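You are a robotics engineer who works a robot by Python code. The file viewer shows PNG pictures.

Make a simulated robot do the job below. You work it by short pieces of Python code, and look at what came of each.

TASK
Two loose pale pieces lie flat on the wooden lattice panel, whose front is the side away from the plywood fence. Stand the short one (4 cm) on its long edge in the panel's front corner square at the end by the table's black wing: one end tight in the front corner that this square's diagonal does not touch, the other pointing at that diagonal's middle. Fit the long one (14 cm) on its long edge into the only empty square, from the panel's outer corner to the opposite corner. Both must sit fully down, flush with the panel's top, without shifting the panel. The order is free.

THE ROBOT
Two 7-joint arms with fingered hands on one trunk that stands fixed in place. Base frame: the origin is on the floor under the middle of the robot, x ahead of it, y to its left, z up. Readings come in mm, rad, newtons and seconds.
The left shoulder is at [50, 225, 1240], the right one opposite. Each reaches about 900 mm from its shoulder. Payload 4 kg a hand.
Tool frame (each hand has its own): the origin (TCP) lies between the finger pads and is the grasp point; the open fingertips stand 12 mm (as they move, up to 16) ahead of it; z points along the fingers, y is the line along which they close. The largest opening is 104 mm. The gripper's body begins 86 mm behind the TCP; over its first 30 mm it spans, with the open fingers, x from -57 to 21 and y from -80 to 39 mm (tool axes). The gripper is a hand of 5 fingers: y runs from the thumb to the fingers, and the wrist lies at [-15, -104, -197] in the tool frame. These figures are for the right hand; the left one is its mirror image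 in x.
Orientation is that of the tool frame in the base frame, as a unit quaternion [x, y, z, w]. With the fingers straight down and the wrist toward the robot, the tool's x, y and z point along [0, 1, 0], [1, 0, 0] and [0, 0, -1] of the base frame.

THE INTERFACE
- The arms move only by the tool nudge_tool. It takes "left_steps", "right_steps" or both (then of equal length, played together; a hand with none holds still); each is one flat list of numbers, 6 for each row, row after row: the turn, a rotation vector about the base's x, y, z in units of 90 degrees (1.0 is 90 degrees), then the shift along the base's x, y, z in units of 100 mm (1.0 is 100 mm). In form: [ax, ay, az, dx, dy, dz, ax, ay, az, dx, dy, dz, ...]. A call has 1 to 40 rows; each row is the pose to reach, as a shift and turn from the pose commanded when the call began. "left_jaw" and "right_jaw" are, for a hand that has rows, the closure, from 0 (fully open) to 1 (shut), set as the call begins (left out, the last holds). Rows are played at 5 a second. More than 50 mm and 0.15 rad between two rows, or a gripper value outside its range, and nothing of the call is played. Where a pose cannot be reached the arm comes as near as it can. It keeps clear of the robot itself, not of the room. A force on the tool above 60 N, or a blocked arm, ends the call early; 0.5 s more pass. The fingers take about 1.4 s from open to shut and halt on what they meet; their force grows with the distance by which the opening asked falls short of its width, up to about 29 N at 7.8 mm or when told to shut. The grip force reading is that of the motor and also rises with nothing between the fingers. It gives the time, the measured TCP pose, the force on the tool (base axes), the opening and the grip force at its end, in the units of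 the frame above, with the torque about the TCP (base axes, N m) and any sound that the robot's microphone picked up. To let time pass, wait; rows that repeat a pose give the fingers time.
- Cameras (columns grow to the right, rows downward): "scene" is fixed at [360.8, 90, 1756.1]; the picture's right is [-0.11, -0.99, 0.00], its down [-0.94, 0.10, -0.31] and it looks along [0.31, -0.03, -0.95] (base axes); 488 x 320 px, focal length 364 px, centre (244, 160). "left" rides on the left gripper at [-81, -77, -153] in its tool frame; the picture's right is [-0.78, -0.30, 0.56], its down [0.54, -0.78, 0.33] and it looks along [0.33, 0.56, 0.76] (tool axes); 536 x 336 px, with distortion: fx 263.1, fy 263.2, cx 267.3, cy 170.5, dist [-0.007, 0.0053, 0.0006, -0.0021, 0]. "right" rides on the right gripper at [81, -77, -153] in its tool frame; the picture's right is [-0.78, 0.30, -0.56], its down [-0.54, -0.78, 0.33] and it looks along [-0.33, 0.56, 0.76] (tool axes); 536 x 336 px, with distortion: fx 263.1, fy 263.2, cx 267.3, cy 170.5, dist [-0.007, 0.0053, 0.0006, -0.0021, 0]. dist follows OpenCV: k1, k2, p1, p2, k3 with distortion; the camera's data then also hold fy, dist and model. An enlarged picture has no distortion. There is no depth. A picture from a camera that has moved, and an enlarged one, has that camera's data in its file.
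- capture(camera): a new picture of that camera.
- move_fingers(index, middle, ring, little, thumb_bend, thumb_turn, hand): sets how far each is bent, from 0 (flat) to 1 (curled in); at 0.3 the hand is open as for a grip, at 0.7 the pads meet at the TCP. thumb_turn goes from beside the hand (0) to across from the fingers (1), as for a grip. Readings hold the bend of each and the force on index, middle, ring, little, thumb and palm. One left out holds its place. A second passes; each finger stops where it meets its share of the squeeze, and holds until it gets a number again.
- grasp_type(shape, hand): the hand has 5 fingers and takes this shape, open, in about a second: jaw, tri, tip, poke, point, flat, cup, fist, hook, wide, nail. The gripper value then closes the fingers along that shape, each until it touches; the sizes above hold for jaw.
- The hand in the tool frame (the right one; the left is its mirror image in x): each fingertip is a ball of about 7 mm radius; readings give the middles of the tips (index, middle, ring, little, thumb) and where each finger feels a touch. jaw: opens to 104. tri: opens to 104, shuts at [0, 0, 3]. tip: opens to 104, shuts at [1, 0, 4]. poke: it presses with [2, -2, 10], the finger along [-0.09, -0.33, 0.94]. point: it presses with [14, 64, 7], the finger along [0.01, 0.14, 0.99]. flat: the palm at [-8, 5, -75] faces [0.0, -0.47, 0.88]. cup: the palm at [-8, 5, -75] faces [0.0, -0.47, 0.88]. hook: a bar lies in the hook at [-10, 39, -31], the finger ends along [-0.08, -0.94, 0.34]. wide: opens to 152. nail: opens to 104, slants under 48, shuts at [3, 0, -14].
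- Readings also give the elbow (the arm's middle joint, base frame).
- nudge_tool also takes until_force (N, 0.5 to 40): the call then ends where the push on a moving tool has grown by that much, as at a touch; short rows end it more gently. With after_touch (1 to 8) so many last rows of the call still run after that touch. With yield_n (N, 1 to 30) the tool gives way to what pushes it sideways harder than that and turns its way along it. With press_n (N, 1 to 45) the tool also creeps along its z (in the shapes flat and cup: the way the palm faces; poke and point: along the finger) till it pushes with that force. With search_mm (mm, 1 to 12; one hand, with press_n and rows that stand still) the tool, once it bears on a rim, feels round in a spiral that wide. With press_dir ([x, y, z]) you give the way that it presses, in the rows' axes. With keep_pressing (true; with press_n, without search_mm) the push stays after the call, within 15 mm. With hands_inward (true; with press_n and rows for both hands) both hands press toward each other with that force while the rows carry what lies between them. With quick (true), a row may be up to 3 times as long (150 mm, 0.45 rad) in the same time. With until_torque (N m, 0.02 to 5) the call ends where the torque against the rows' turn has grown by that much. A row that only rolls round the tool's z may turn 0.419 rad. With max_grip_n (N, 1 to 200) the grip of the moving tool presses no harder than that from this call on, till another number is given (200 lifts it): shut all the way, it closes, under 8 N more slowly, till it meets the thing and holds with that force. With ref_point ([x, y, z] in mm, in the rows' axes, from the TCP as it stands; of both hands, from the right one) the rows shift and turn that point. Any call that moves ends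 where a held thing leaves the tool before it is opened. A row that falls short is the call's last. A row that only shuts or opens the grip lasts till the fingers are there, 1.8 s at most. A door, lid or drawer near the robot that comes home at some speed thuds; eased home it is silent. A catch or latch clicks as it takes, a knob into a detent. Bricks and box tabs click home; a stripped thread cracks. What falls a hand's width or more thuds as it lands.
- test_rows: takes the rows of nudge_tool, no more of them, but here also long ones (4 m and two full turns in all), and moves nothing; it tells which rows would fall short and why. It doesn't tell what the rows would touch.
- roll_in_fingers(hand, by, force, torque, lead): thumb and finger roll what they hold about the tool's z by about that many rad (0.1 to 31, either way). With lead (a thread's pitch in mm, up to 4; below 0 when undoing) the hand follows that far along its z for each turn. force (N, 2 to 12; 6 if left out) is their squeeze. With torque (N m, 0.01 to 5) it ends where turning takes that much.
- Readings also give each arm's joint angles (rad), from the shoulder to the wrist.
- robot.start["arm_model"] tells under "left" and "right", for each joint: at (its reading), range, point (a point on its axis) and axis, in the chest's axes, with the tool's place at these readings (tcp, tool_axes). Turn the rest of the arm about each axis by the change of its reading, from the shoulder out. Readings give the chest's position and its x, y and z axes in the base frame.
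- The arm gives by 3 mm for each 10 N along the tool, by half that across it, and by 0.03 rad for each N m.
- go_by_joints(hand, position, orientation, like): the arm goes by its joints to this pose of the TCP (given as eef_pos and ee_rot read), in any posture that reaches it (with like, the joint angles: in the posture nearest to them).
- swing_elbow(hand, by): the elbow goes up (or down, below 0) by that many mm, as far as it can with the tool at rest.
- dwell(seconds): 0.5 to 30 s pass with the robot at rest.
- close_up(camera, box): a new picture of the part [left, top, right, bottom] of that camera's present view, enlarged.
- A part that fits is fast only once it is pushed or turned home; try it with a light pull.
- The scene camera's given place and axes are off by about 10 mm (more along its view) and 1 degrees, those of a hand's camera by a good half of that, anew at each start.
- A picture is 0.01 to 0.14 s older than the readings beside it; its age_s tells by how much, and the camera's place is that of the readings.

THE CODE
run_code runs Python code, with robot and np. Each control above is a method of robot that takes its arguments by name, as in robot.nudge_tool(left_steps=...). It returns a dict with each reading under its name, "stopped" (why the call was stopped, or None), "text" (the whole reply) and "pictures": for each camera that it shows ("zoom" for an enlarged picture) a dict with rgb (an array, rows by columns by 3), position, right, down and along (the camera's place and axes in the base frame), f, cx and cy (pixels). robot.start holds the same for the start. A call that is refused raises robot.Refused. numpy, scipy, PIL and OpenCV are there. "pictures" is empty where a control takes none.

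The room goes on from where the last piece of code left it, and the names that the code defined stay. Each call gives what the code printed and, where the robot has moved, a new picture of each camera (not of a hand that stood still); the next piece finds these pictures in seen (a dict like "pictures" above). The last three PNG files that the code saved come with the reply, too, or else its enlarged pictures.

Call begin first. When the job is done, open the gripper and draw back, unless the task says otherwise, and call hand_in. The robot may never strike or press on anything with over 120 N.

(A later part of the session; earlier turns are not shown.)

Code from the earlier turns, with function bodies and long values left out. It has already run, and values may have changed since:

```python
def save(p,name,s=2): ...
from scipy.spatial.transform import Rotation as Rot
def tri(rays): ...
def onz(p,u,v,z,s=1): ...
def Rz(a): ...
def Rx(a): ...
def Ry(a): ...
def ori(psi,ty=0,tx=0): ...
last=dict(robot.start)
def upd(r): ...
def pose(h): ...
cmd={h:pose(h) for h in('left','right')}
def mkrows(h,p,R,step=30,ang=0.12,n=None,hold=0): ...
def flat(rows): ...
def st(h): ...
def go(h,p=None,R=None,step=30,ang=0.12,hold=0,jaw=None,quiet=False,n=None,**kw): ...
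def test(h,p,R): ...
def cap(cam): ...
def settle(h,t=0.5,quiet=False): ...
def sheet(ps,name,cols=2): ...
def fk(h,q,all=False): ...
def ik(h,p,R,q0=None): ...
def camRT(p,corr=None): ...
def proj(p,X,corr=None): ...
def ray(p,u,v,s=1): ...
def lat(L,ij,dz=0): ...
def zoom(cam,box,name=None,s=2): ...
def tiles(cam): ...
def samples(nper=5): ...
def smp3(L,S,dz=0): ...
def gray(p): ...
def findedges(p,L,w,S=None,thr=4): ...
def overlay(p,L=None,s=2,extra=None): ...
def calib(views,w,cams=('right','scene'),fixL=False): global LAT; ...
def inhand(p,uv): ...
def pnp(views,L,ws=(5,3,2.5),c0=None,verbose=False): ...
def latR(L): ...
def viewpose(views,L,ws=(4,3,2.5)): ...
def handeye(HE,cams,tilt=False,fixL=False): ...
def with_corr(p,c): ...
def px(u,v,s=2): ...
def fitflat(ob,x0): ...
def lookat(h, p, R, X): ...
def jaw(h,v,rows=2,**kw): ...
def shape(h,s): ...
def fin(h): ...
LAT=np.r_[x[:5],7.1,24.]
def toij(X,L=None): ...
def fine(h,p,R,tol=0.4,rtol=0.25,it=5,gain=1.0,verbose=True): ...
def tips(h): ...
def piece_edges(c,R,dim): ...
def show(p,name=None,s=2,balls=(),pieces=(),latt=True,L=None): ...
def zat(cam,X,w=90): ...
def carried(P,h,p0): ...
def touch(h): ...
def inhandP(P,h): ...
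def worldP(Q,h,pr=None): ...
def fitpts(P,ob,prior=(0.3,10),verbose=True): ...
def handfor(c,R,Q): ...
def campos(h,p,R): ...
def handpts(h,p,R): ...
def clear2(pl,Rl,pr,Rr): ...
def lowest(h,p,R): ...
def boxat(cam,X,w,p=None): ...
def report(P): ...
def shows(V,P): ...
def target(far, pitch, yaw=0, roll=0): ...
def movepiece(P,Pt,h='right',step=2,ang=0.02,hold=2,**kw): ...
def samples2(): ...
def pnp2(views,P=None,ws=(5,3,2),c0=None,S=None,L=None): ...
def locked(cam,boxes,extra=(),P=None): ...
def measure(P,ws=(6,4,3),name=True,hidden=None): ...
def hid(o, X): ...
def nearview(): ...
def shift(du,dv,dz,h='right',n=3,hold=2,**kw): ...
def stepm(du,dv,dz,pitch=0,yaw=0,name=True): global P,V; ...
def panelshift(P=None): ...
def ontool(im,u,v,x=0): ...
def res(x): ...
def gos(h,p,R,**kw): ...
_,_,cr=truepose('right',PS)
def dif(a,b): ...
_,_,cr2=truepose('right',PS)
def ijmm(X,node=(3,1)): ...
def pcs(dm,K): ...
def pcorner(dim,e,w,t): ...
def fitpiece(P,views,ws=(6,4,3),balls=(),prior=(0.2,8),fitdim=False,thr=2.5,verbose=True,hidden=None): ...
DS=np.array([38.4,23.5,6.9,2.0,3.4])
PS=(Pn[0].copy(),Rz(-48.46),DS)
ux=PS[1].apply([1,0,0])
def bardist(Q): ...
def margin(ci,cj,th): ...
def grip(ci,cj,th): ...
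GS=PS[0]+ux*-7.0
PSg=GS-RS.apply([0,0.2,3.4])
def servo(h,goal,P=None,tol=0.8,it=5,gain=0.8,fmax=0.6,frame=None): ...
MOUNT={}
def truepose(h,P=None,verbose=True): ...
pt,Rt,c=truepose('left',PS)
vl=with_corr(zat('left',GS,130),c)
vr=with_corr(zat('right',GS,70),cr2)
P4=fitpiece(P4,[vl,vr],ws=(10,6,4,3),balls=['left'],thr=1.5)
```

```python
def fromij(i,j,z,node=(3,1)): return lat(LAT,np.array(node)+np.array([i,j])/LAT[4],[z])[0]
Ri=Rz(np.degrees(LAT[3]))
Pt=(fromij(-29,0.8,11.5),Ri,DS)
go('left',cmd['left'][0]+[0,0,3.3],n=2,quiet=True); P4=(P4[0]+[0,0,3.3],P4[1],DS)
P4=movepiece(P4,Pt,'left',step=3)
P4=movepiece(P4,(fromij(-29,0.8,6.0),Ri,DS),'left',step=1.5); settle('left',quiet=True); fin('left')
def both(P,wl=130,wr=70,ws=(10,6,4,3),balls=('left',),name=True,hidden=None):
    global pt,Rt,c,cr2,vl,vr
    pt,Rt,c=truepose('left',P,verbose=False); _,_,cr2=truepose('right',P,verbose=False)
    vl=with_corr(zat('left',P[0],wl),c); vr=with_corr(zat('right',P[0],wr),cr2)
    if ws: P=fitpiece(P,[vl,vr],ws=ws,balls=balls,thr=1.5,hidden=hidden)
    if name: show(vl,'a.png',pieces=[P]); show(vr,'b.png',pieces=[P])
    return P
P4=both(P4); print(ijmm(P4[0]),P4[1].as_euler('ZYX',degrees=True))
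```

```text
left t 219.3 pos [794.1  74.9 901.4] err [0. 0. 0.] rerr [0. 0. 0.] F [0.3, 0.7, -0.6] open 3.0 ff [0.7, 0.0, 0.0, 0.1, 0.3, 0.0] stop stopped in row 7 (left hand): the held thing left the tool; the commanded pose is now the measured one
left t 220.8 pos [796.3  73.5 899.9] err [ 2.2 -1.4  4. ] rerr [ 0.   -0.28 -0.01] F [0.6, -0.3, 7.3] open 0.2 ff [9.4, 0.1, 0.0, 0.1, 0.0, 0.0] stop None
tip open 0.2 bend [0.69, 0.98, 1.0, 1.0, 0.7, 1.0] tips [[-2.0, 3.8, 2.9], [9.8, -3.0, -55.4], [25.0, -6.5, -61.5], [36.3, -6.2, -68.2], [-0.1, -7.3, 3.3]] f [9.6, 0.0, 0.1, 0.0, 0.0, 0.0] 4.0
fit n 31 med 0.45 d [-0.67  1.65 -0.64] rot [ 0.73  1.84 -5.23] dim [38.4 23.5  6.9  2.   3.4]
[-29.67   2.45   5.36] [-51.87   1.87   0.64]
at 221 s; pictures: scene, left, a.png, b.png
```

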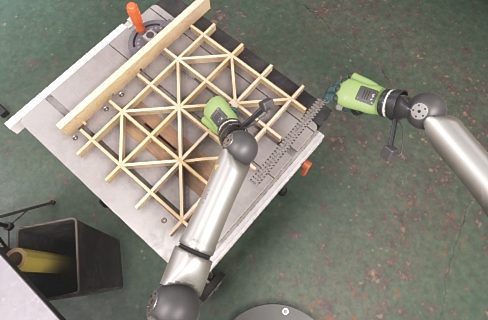

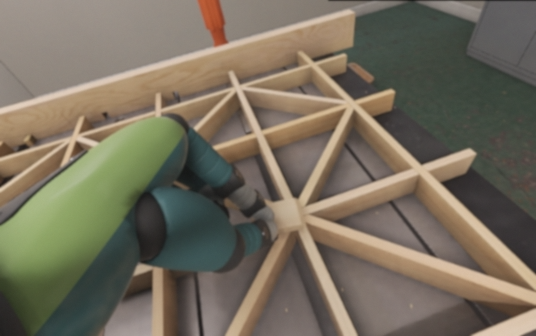

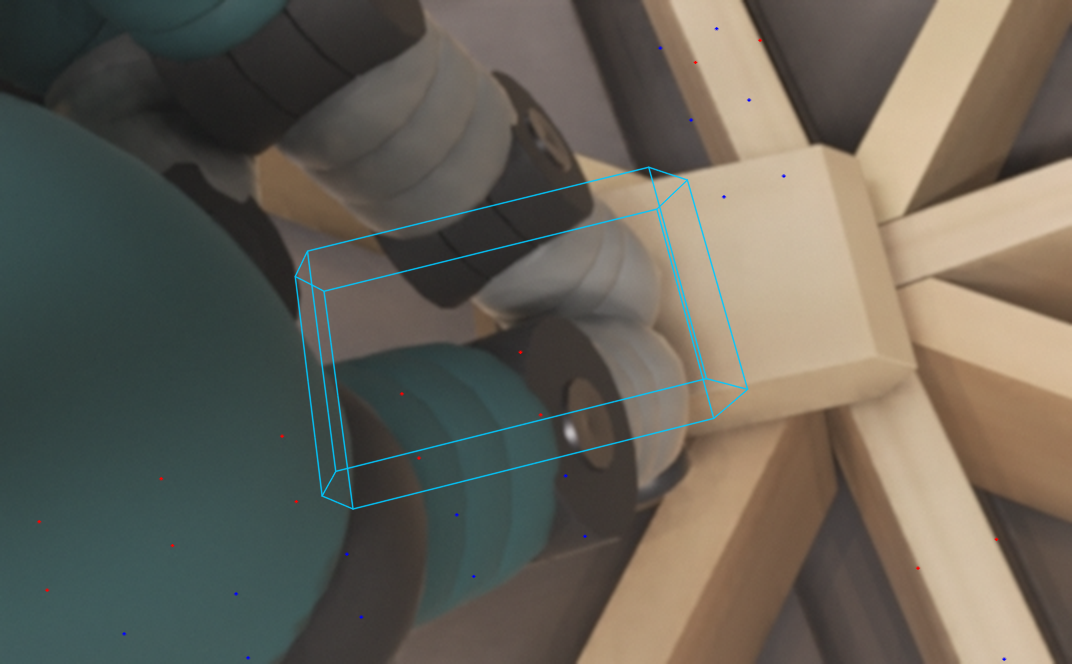

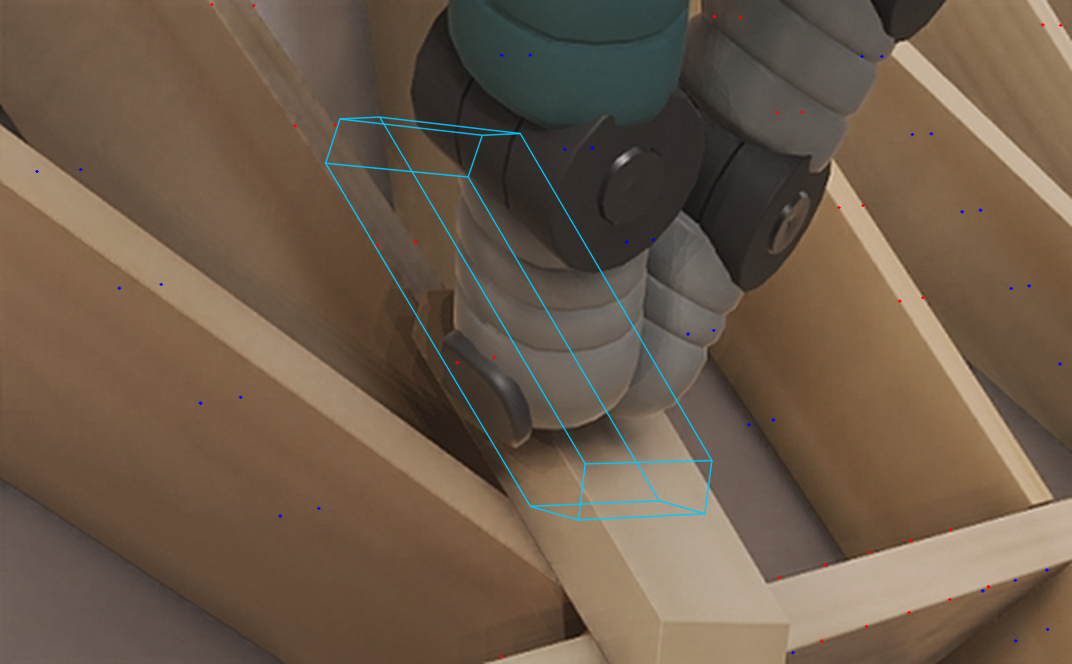

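```python
_go=go
def go(h,*a,allow=False,**kw):
    r=_go(h,*a,**kw)
    if r['stopped'] and not allow: raise RuntimeError(r['stopped'])
    return r
go('left',cmd['left'][0]+[0,0,7],n=7,hold=2)
go('left',cmd['left'][0]+[0,0,15],step=4,hold=1); jaw('left',0.69,rows=3); settle('left'); fin('left')
P4=both((fromij(-10,-3,3.9),Ri,DS),ws=None,name=False)
show(vl,'a.png'); show(vr,'b.png')
print(cr2-cr)
```

```text
left t 223.2 pos [795.9  75.3 902.6] err [ 1.8  0.4 -0.3] rerr [0.29 0.11 0.05] F [0.2, 0.3, 0.1] open 0.2 ff [0.0, 0.1, 0.0, 0.0, 0.0, 0.1] stop None
left t 224.4 pos [795.3  75.2 917.6] err [ 1.2  0.3 -0.3] rerr [0.29 0.11 0.05] F [0.0, 0.3, 0.0] open 0.2 ff [0.0, 0.0, 0.1, 0.0, 0.0, 0.0] stop None
left t 226.4 pos [795.3  75.2 917.4] err [ 1.2  0.3 -0.5] rerr [0.15 0.05 0.03] F [-0.7, 0.1, 0.3] open 32.0 ff [0.0, 0.0, 0.0, 0.0, 0.0, 0.0] stop None
tip open 32.0 bend [0.57, 0.93, 0.95, 0.96, 0.57, 1.0] tips [[0.2, 22.7, 3.5], [9.0, -4.3, -46.9], [25.2, -6.4, -54.7], [36.2, -7.9, -61.7], [0.3, -24.3, 3.5]] f [0.0, 0.0, 0.0, 0.0, 0.0, 0.0] 0.0
[-0.    0.   -0.   -0.19 -0.26 -0.14]
at 226 s; pictures: scene, left, a.png, b.png
```

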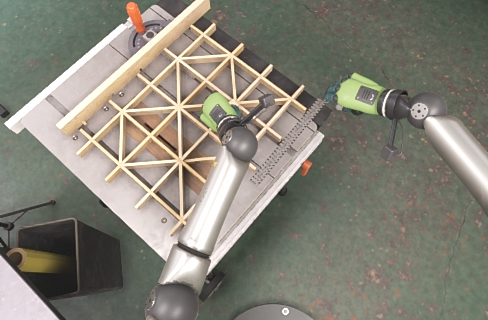

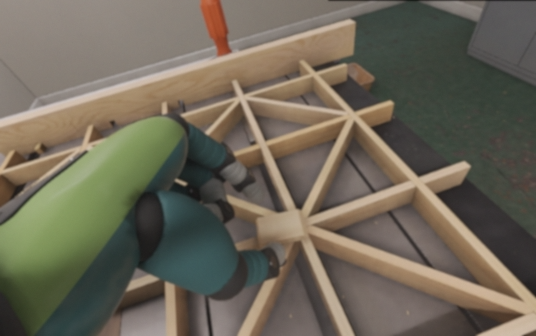

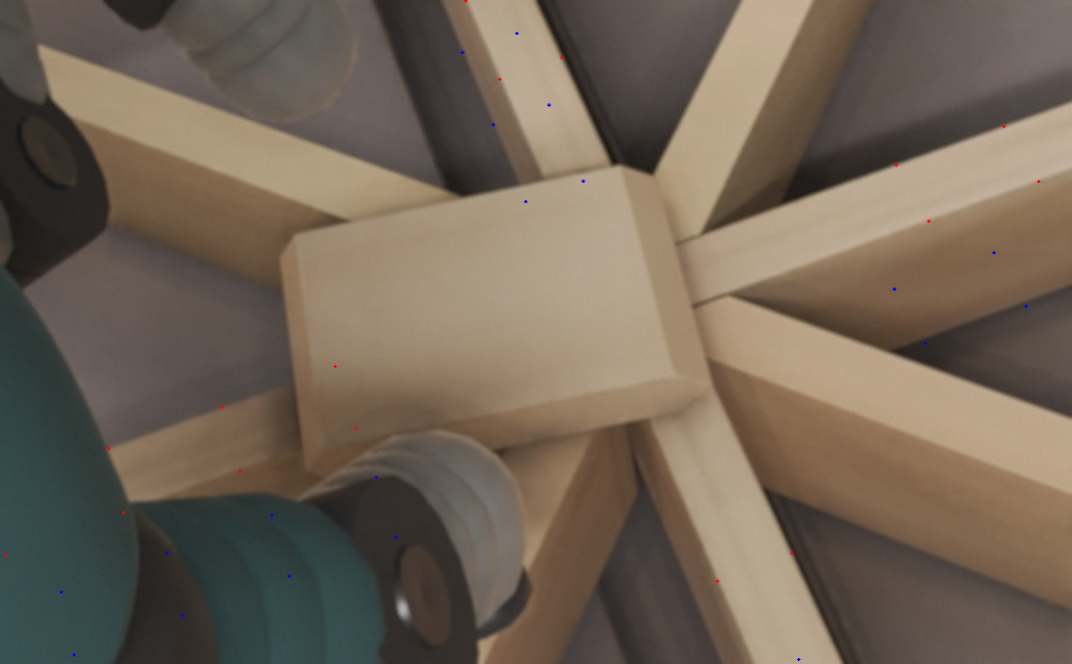

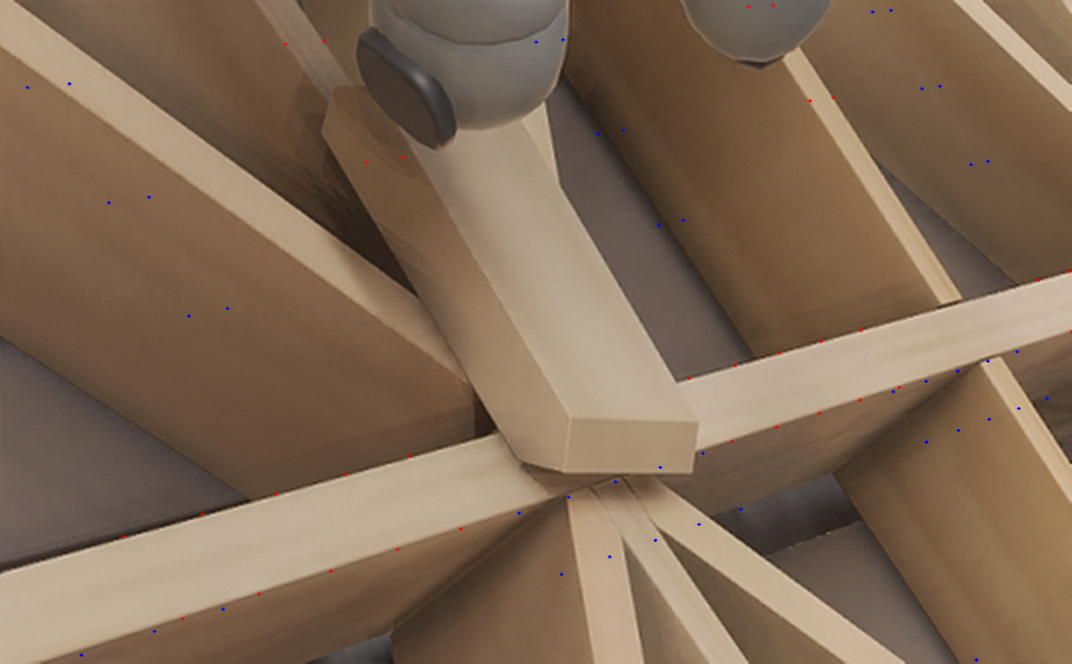

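```python
ob=[(vl,(1,1,1),(622,165)),(vl,(1,-1,1),(674,375)),(vl,(1,1,0),(655,176)),(vl,(1,-1,0),(709,386)),(vl,(-1,1,1),(295,234)),(vl,(-1,1,0),(281,254)),(vl,(-1,-1,0),(307,468)),(vr,(1,-1,1),(570,418)),(vr,(1,1,1),(697,422)),(vr,(1,-1,0),(565,471)),(vr,(1,1,0),(693,472)),(vr,(1,-1,-1),(520,461)),(vr,(-1,-1,-1),(322,130))]
PS=fitpts((fromij(-14,1,3.9),Ri*Rz(-7),DS),ob); PS=fitpiece(PS,[vl,vr],ws=(5,3),balls=['left'],thr=1.5)
def state(P):
    q=ijmm(P[0]); e=(Ri.inv()*P[1]).as_euler('ZYX',degrees=True); print('ij',q,'yaw/pitch/roll',e,'margin',round(margin(q[0],q[1],np.radians(e[0])),1),'grip',grip(q[0],q[1],np.radians(e[0]))); return q,e
q,e=state(PS)
for dx in(0,-6,-9,-12,-14,-16):
  for dy in(0,-3):
    th=np.radians(e[0]); ci,cj=q[0]+dx*np.cos(th),q[1]+dx*np.sin(th)+dy
    R2=np.array([[np.cos(th),-np.sin(th)],[np.sin(th),np.cos(th)]])
    print(dx,dy,round(ci,1),round(cj,1),round(margin(ci,cj,th),1),[bardist(np.array([[x0,y] for y in(-21,-17.5,17,20.5)])@R2.T+[ci,cj]).round(1) for x0 in(-12,-9)])
```

```text
pts [-1.2  -0.23 -0.34 -0.34  0.46  0.47  1.47 -0.39 -0.61 -0.67  0.03  0.59 -0.28  0.22  0.8  -0.66  1.76  0.07 -0.3   0.73  0.05  1.37 -1.43 -0.38 -1.01 -0.55] d [-0.23 -0.31 -0.21] [-0.15  0.02 -2.14]
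fit n 192 med 0.3 d [-0.02 -0.07 -0.09] rot [ 0.14 -0.13  0.06] dim [38.4 23.5  6.9  2.   3.4]
ij [-14.3    0.66   3.6 ] yaw/pitch/roll [-9.08 -0.12 -0.01] margin 11.1 grip (np.float64(1.0524820153500407), np.float64(6.0))
0 0 -14.3 0.7 11.1 [array([ 4.5,  6.5, -0.6, -3.4]), array([ 2. ,  4.1, -2.3, -1.8])]
0 -3 -14.3 -2.3 10.8 [array([ 2.3,  4.4,  1.5, -1.3]), array([-0.1,  2. , -0.2, -3.1])]
-6 0 -20.2 1.6 9.1 [array([ 9.3, 10.3,  2.9,  0.1]), array([ 6.9,  9. ,  1.2, -1.7])]
-6 -3 -20.2 -1.4 8.8 [array([7.2, 9.3, 5.1, 2.2]), array([4.8, 6.8, 3.3, 0.5])]
-9 0 -23.2 2.1 7.7 [array([11.8,  9.8,  4.7,  1.9]), array([ 9.3, 10.3,  2.9,  0.1])]
-9 -3 -23.2 -0.9 7.7 [array([ 9.6, 11.7,  6.8,  4. ]), array([7.2, 9.3, 5.1, 2.2])]
-12 0 -26.1 2.6 6.8 [array([12.8,  9.3,  6.5,  3.6]), array([11.8,  9.8,  4.7,  1.9])]
-12 -3 -26.1 -0.4 7.1 [array([12.1, 12.3,  8.6,  5.7]), array([ 9.6, 11.7,  6.8,  4. ])]
-14 0 -28.1 2.9 6.1 [array([12.5,  9. ,  7.6,  4.8]), array([13. ,  9.5,  5.9,  3. ])]
-14 -3 -28.1 -0.1 6.5 [array([13.7, 12. ,  9.8,  6.9]), array([11.3, 12.5,  8. ,  5.2])]
-16 0 -30.1 3.2 5.4 [array([12.2,  8.7,  8.8,  6. ]), array([12.6,  9.2,  7. ,  4.2])]
-16 -3 -30.1 0.2 5.9 [array([15.2, 11.7, 10.9,  8.1]), array([12.9, 12.2,  9.2,  6.3])]
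at 226 s; pictures: none, as the robot has not moved
```

```python
RP=ori(np.degrees(LAT[3]),42)
IT=np.array([0.3,44.,3.3])
st0=fromij(16,4.0,9.3); Pp=st0-RP.apply(IT); print(Pp,ijmm(Pp))
gos('left',[770,80,980],ori(20,-15),jaw=0.28)
gos('left',[760,90,990],ori(-40,35))
print(test('left',Pp,RP).split('\n')[0])
gos('left',Pp+[0,0,25],RP); fin('left')
IT=np.array(last['left_fingertips'][0]); IT=np.array([0.3,IT[1],3.3]); Pp=st0-RP.apply(IT)
gos('left',Pp+[0,0,6],RP,step=5,hold=2)
pt,Rt,c=servo('left',Pp,PS,it=3,frame=Ri); print(ijmm(pt+Rt.apply(IT)))
_=both(PS,ws=None,wl=170,wr=90,name=False); show(vl,'a.png',pieces=[PS],balls=['left']); show(vr,'b.png',pieces=[PS],balls=['left'])
```

```text
[800.01  80.44 894.76] [-28.     1.57  11.55]
left t 227.6 pos [770.7  80.2 982.7] err [0.7 0.2 2.7] rerr [ 0.25 -0.17  0.25] F [0.9, 0.1, -0.1] open 75.2 ff [0.0, 0.0, 0.1, 0.0, 0.1, 0.0] stop None
left t 230.4 pos [761.8  89.1 990.3] err [ 1.8 -0.9  0.3] rerr [-0.02 -0.48 -0.06] F [0.7, -0.7, 0.0] open 75.2 ff [0.0, 0.0, 0.0, 0.0, 0.0, 0.0] stop None
every row is in reach
left t 231.4 pos [802.6  80.9 920.6] err [2.59 0.46 0.84] rerr [ 0.22 -0.21  0.22] F [0.5, 1.5, -0.6] open 75.2 ff [0.0, 0.1, 0.1, 0.1, 0.1, 0.0] stop None
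tip open 75.2 bend [0.41, 0.93, 0.95, 0.96, 0.42, 1.0] tips [[0.2, 43.7, 3.4], [9.0, -4.3, -46.9], [25.2, -6.4, -54.7], [36.2, -7.9, -61.7], [0.6, -46.3, 2.9]] f [0.0, 0.1, 0.1, 0.1, 0.1, 0.0] 0.1
left t 232.7 pos [802.   79.3 899.9] err [ 1.78 -0.92 -0.86] rerr [ 0.12 -0.25  0.18] F [-0.4, -0.5, 0.5] open 75.2 ff [0.0, 0.0, 0.0, 0.0, 0.0, 0.0] stop None
  err [2.09 0.55 5.82] ff [0.0, 0.0, 0.0, 0.0, 0.0, 0.0]
  err [1.16 0.33 0.71] ff [0.0, 0.1, 0.1, 0.0, 0.0, 0.0]
  err [-1.12 -0.24 -0.32] ff [0.1, 0.0, 0.1, 0.0, 0.0, 0.0]
  err [-0.19  0.31  0.81] ff [0.0, 0.0, 0.1, 0.1, 0.1, 0.0]
[15.79  4.54 10.06]
at 236 s; pictures: scene, left, a.png, b.png
```

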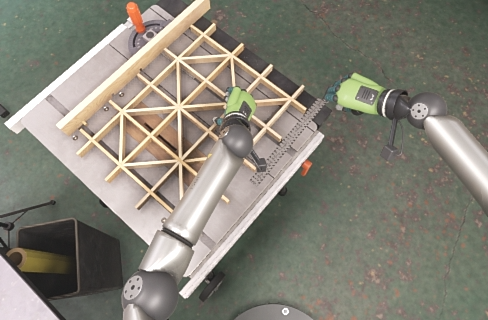

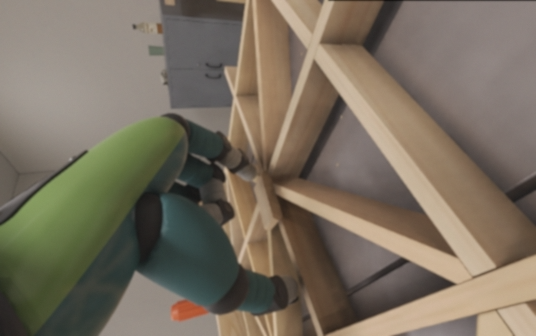

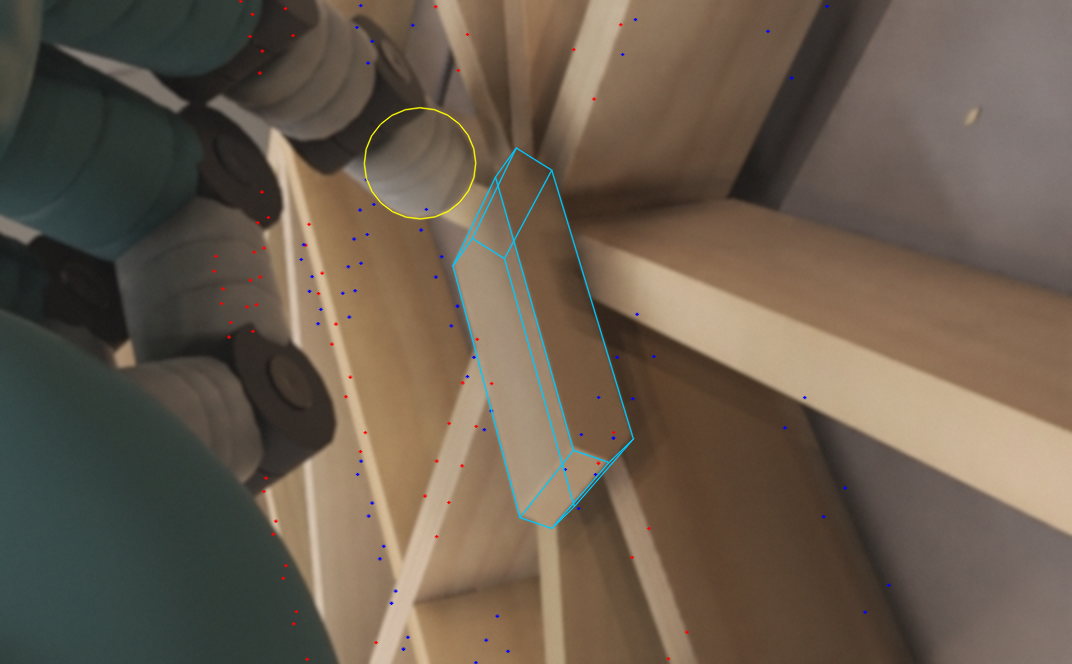

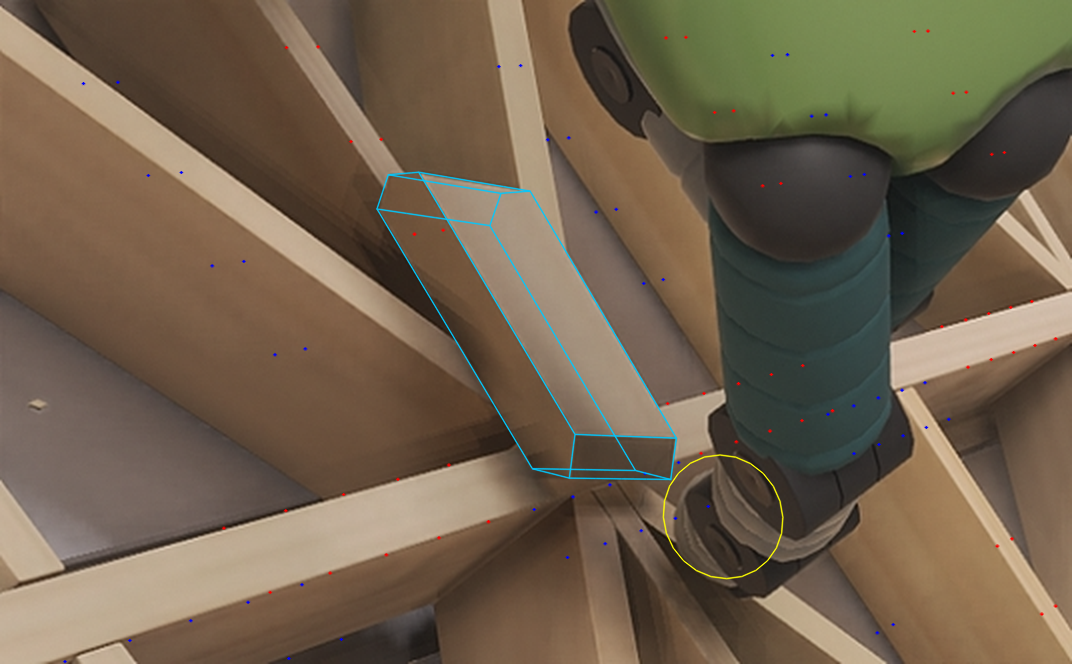

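```python
ei,ej=Ri.apply([1,0,0]),Ri.apply([0,1,0])
go('left',cmd['left'][0]+[0,0,-1.0]-ei*3,n=3,hold=1)
go('left',cmd['left'][0]-ei*10,step=1.2,hold=3)
PS=both((PS[0]-ei*6.5,PS[1]*Rz(1.5),DS),wl=170,wr=90,ws=(14,9,6,4,3)); q,e=state(PS); print(ijmm(pt+Rt.apply(IT)))
```

```text
left t 236.9 pos [797.   82.8 893.9] err [ 0.38 -0.5  -0.88] rerr [ 0.12 -0.25  0.18] F [0.1, 0.8, -0.5] open 75.2 ff [0.1, 0.1, 0.1, 0.0, 0.1, 0.0] stop None
left t 239.4 pos [789.8  90.  895.2] err [ 0.04 -0.58  0.42] rerr [ 0.12 -0.25  0.18] F [0.2, -0.5, 0.9] open 75.3 ff [0.0, 0.0, 0.1, 0.0, 0.1, 0.0] stop None
fit n 214 med 0.16 d [-1.45 -0.6   0.05] rot [-0.09 -0.11  5.5 ] dim [38.4 23.5  6.9  2.   3.4]
ij [-22.31   0.26   3.65] yaw/pitch/roll [-2.08 -0.22 -0.12] margin 8.5 grip (np.float64(5.2575687729597735), np.float64(-12.0))
[2.69 4.02 8.94]
at 239 s; pictures: scene, left, a.png, b.png
```

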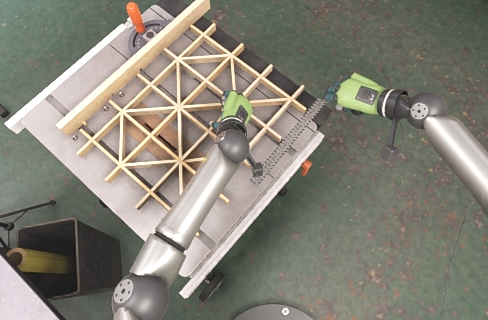

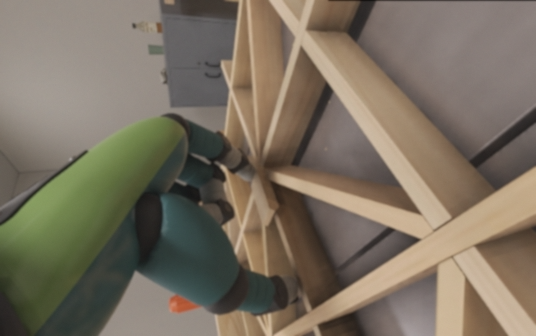

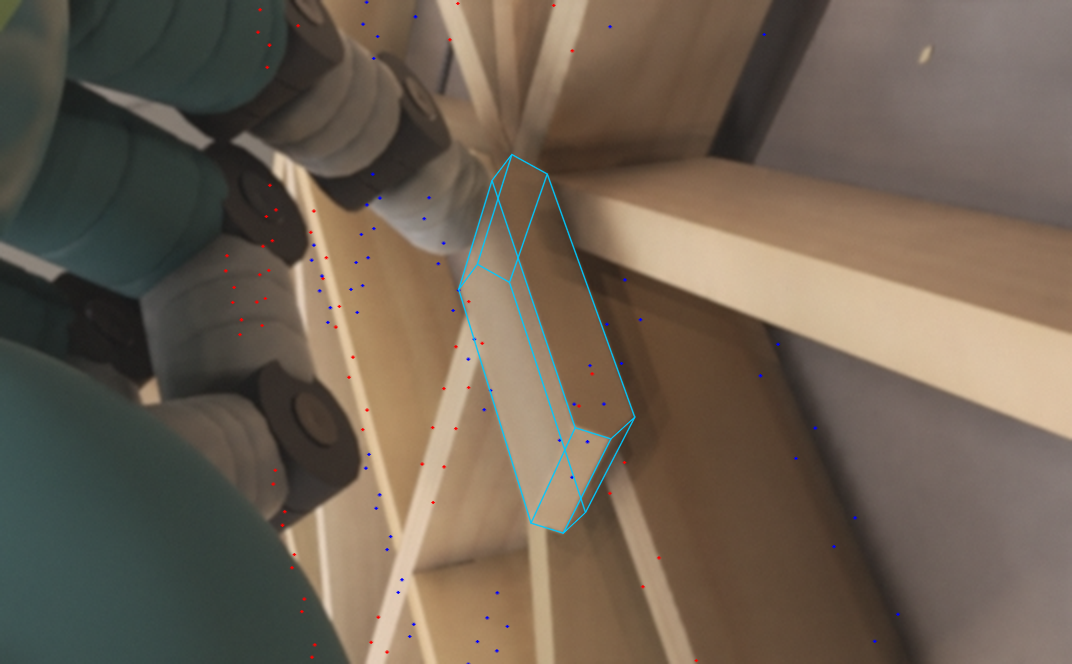

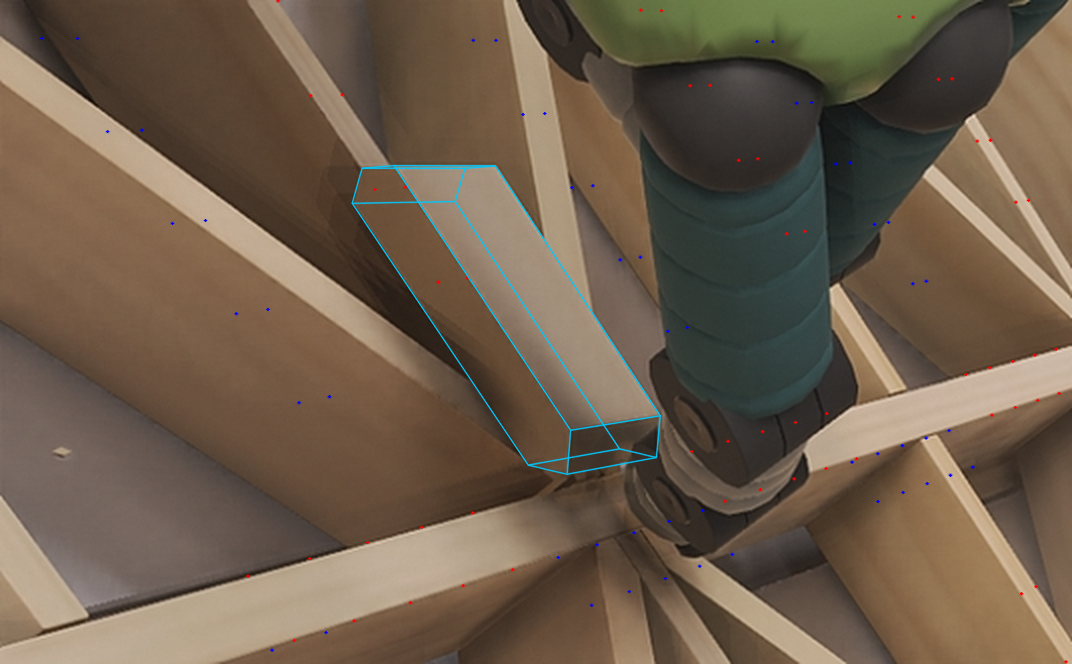

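```python
go('left',cmd['left'][0]+ei*2.5,n=2,hold=1,quiet=True)
go('left',cmd['left'][0]-ej*3.8,n=2,hold=2,quiet=True)
pt,Rt,c=truepose('left',PS,verbose=False); print(ijmm(pt+Rt.apply(IT)))
go('left',cmd['left'][0]-ei*8.5,step=1.2,hold=3)
PS=both((PS[0]-ei*6,PS[1],DS),wl=170,wr=90,ws=(14,9,6,4,3)); q,e=state(PS); print(ijmm(pt+Rt.apply(IT)))
```

```text
[5.37 0.97 8.95]
left t 243.3 pos [784.2  92.  893.9] err [ 1.33 -0.33 -0.88] rerr [ 0.12 -0.25  0.18] F [0.7, 0.6, 0.1] open 75.2 ff [0.0, 0.1, 0.0, 0.0, 0.0, 0.0] stop None
fit n 208 med 0.17 d [ 0.3   0.58 -0.11] rot [0.05 0.21 0.96] dim [38.4 23.5  6.9  2.   3.4]
ij [-27.99   0.82   3.55] yaw/pitch/roll [-1.12 -0.01 -0.07] margin 7.5 grip (np.float64(9.257803142388687), np.float64(-12.0))
[-3.19  0.23  8.86]
at 243 s; pictures: scene, left, a.png, b.png
```

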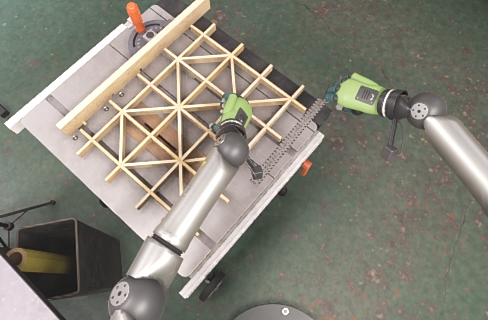

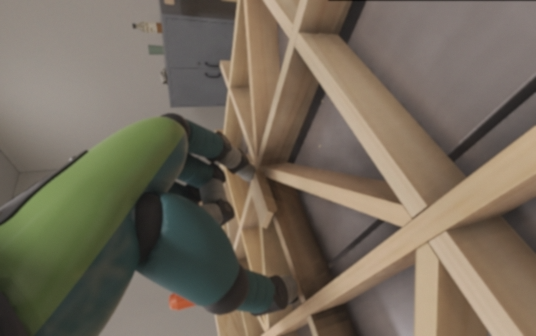

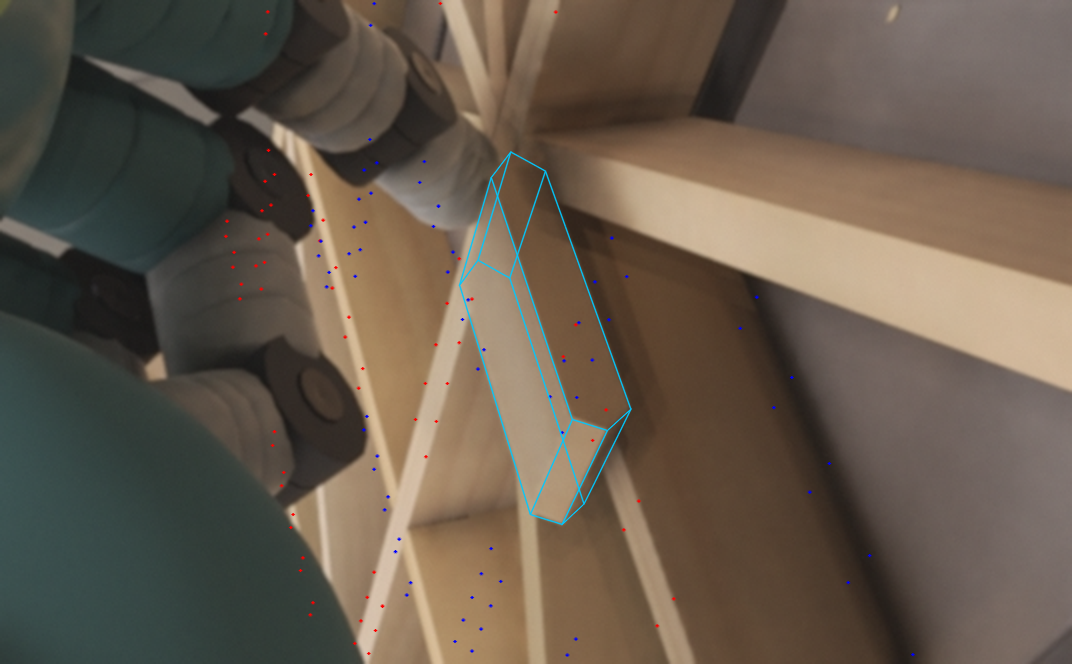

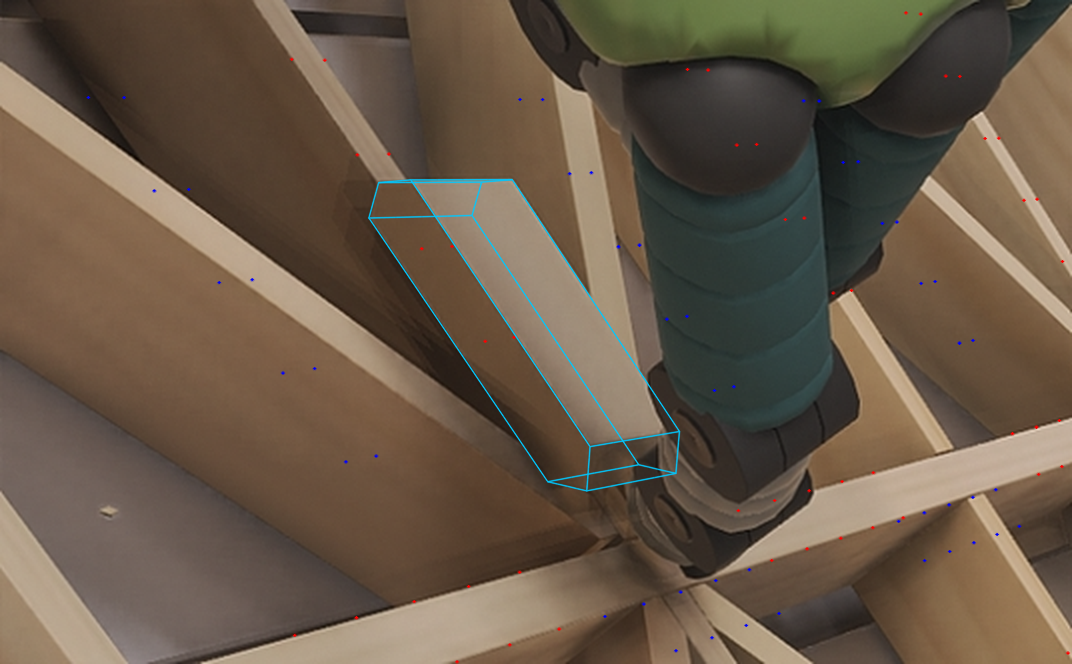

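```python
go('left',cmd['left'][0]-ei*2.0+ej*0.3,step=1,hold=3)
PS=both((PS[0]-ei*2,PS[1],DS),wl=170,wr=90,ws=(9,6,4,3),name=False); q,e=state(PS)
go('left',cmd['left'][0]+ei*4,n=2,quiet=True)
go('left',cmd['left'][0]+[0,0,30],step=8,quiet=True)
gos('left',[760,90,990],ori(-40,35),jaw=0.70,quiet=True)
gos('left',[760,90,980],ori(25,-15),quiet=True)
yawS=PS[1].as_euler('ZYX',degrees=True)[0]; ux=Rz(yawS).apply([1,0,0]); uy=Rz(yawS).apply([0,1,0])
RS=Rot.from_rotvec(ux*np.radians(1.0))*ori(yawS+90,-25)
GS=PS[0]+ux*-11.5; GS[2]=LAT[2]+3.6
PSg=GS-RS.apply([0,0.0,3.4]); print(test('left',PSg,RS).split('\n')[0])
gos('left',PSg+[0,0,35],RS,quiet=True)
gos('left',PSg+[0,0,14],RS,step=6,hold=2); fin('left')
pt,Rt,c=servo('left',PSg+[0,0,13],PS,it=3,frame=PS[1])
PS=both(PS,ws=(6,4,3),name=False); state(PS)
show(vl,'a.png',pieces=[PS],balls=['left']); show(vr,'b.png',pieces=[PS],balls=['left'])
```

```text
left t 244.6 pos [783.4  94.5 894.7] err [ 1.68  0.51 -0.08] rerr [ 0.12 -0.25  0.18] F [0.1, 0.5, -0.5] open 75.2 ff [0.0, 0.0, 0.0, 0.0, 0.0, 0.0] stop None
fit n 209 med 0.1 d [-0.15  0.13  0.04] rot [-0.05 -0.02  0.51] dim [38.4 23.5  6.9  2.   3.4]
ij [-30.14   0.95   3.59] yaw/pitch/roll [-0.61 -0.03 -0.12] margin 7.2 grip (np.float64(10.885017844298666), np.float64(-12.0))
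every row is in reach
left t 252.8 pos [790.5  90.9 903.1] err [ 1.23 -0.14 -0.79] rerr [ 0.06  0.43 -0.03] F [-0.5, 0.3, -0.2] open 28.4 ff [0.0, 0.1, 0.0, 0.1, 0.0, 0.1] stop None
tip open 28.4 bend [0.57, 0.93, 0.95, 0.96, 0.59, 1.0] tips [[0.0, 23.0, 3.6], [9.0, -3.6, -46.7], [25.0, -6.9, -55.5], [35.4, -7.9, -61.6], [0.4, -23.9, 3.6]] f [0.0, 0.1, 0.0, 0.1, 0.0, 0.1] 0.0
  err [-0.05  0.52  0.64] ff [0.0, 0.1, 0.0, 0.1, 0.0, 0.1]
  err [ 0.55 -0.3   0.59] ff [0.0, 0.1, 0.1, 0.0, 0.0, 0.0]
  err [-0.9  -0.12 -0.33] ff [0.0, 0.1, 0.0, 0.1, 0.0, 0.0]
  err [0.56 0.27 0.02] ff [0.0, 0.0, 0.1, 0.0, 0.0, 0.1]
fit n 170 med 0.16 d [-0.05 -0.14  0.08] rot [0.22 0.28 0.23] dim [38.4 23.5  6.9  2.   3.4]
ij [-30.19   0.82   3.67] yaw/pitch/roll [-0.38  0.25  0.1 ] margin 7.2 grip (np.float64(11.11280958249552), np.float64(-12.0))
at 256 s; pictures: scene, left, a.png, b.png
```

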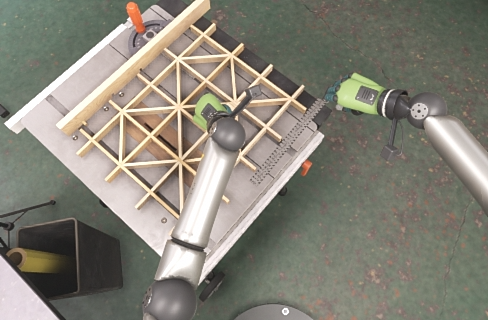

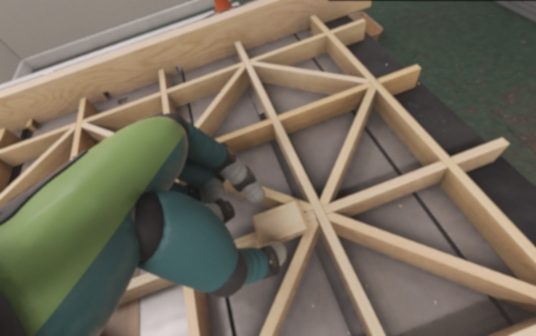

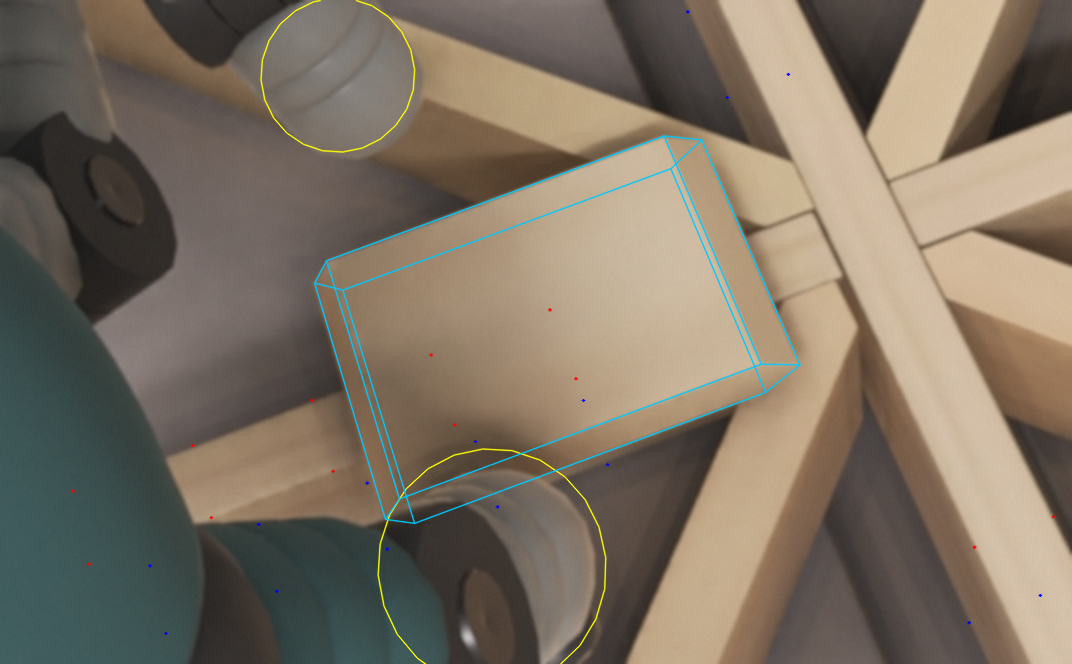

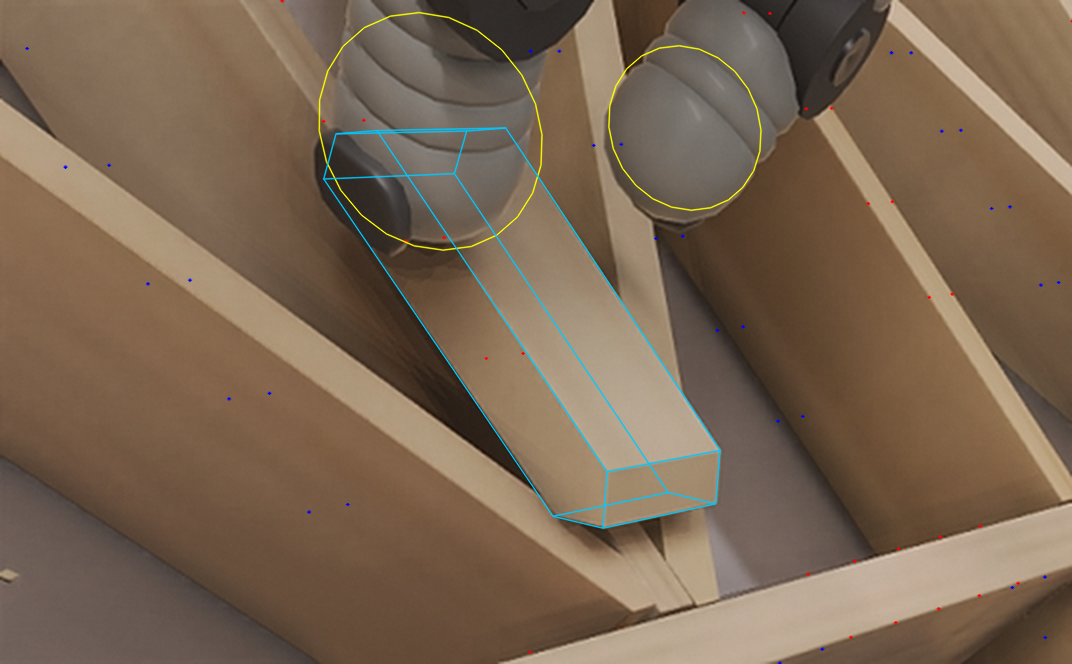

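```python
go('left',cmd['left'][0]+[0,0,-9]-ux*.3,step=1.5,hold=3)
pt,Rt,c=truepose('left',PS,verbose=False); print(PS[1].inv().apply(pt-PSg))
if max(last['left_finger forces'])<0.4:
    pt,Rt,c=servo('left',PSg-[0,0,.2],PS,it=4,frame=PS[1],fmax=0.4)
print([ijmm(pt+Rt.apply(t)) for t in ([0,23,3.7],[0,-23.9,3.2])],touch('left'))
_=both(PS,ws=None,name=False); show(vl,'a.png',pieces=[PS]); show(vr,'b.png',pieces=[PS])
```

```text
left t 257.6 pos [791.   90.4 892.8] err [ 1.77 -0.57 -1.36] rerr [ 0.06  0.43 -0.03] F [-0.3, 0.1, 0.5] open 28.4 ff [0.1, 0.0, 0.1, 0.0, 0.0, 0.1] stop None
[0.78 0.6  3.88]
  err [0.77 0.6  4.09] ff [0.1, 0.0, 0.1, 0.0, 0.0, 0.1]
  err [-0.03 -0.04  0.3 ] ff [0.0, 0.1, 0.0, 0.1, 0.1, 0.1]
[array([-41.33,  24.03,   3.74]), array([-42.  , -22.87,   3.53])] []
at 259 s; pictures: scene, left, a.png, b.png
```

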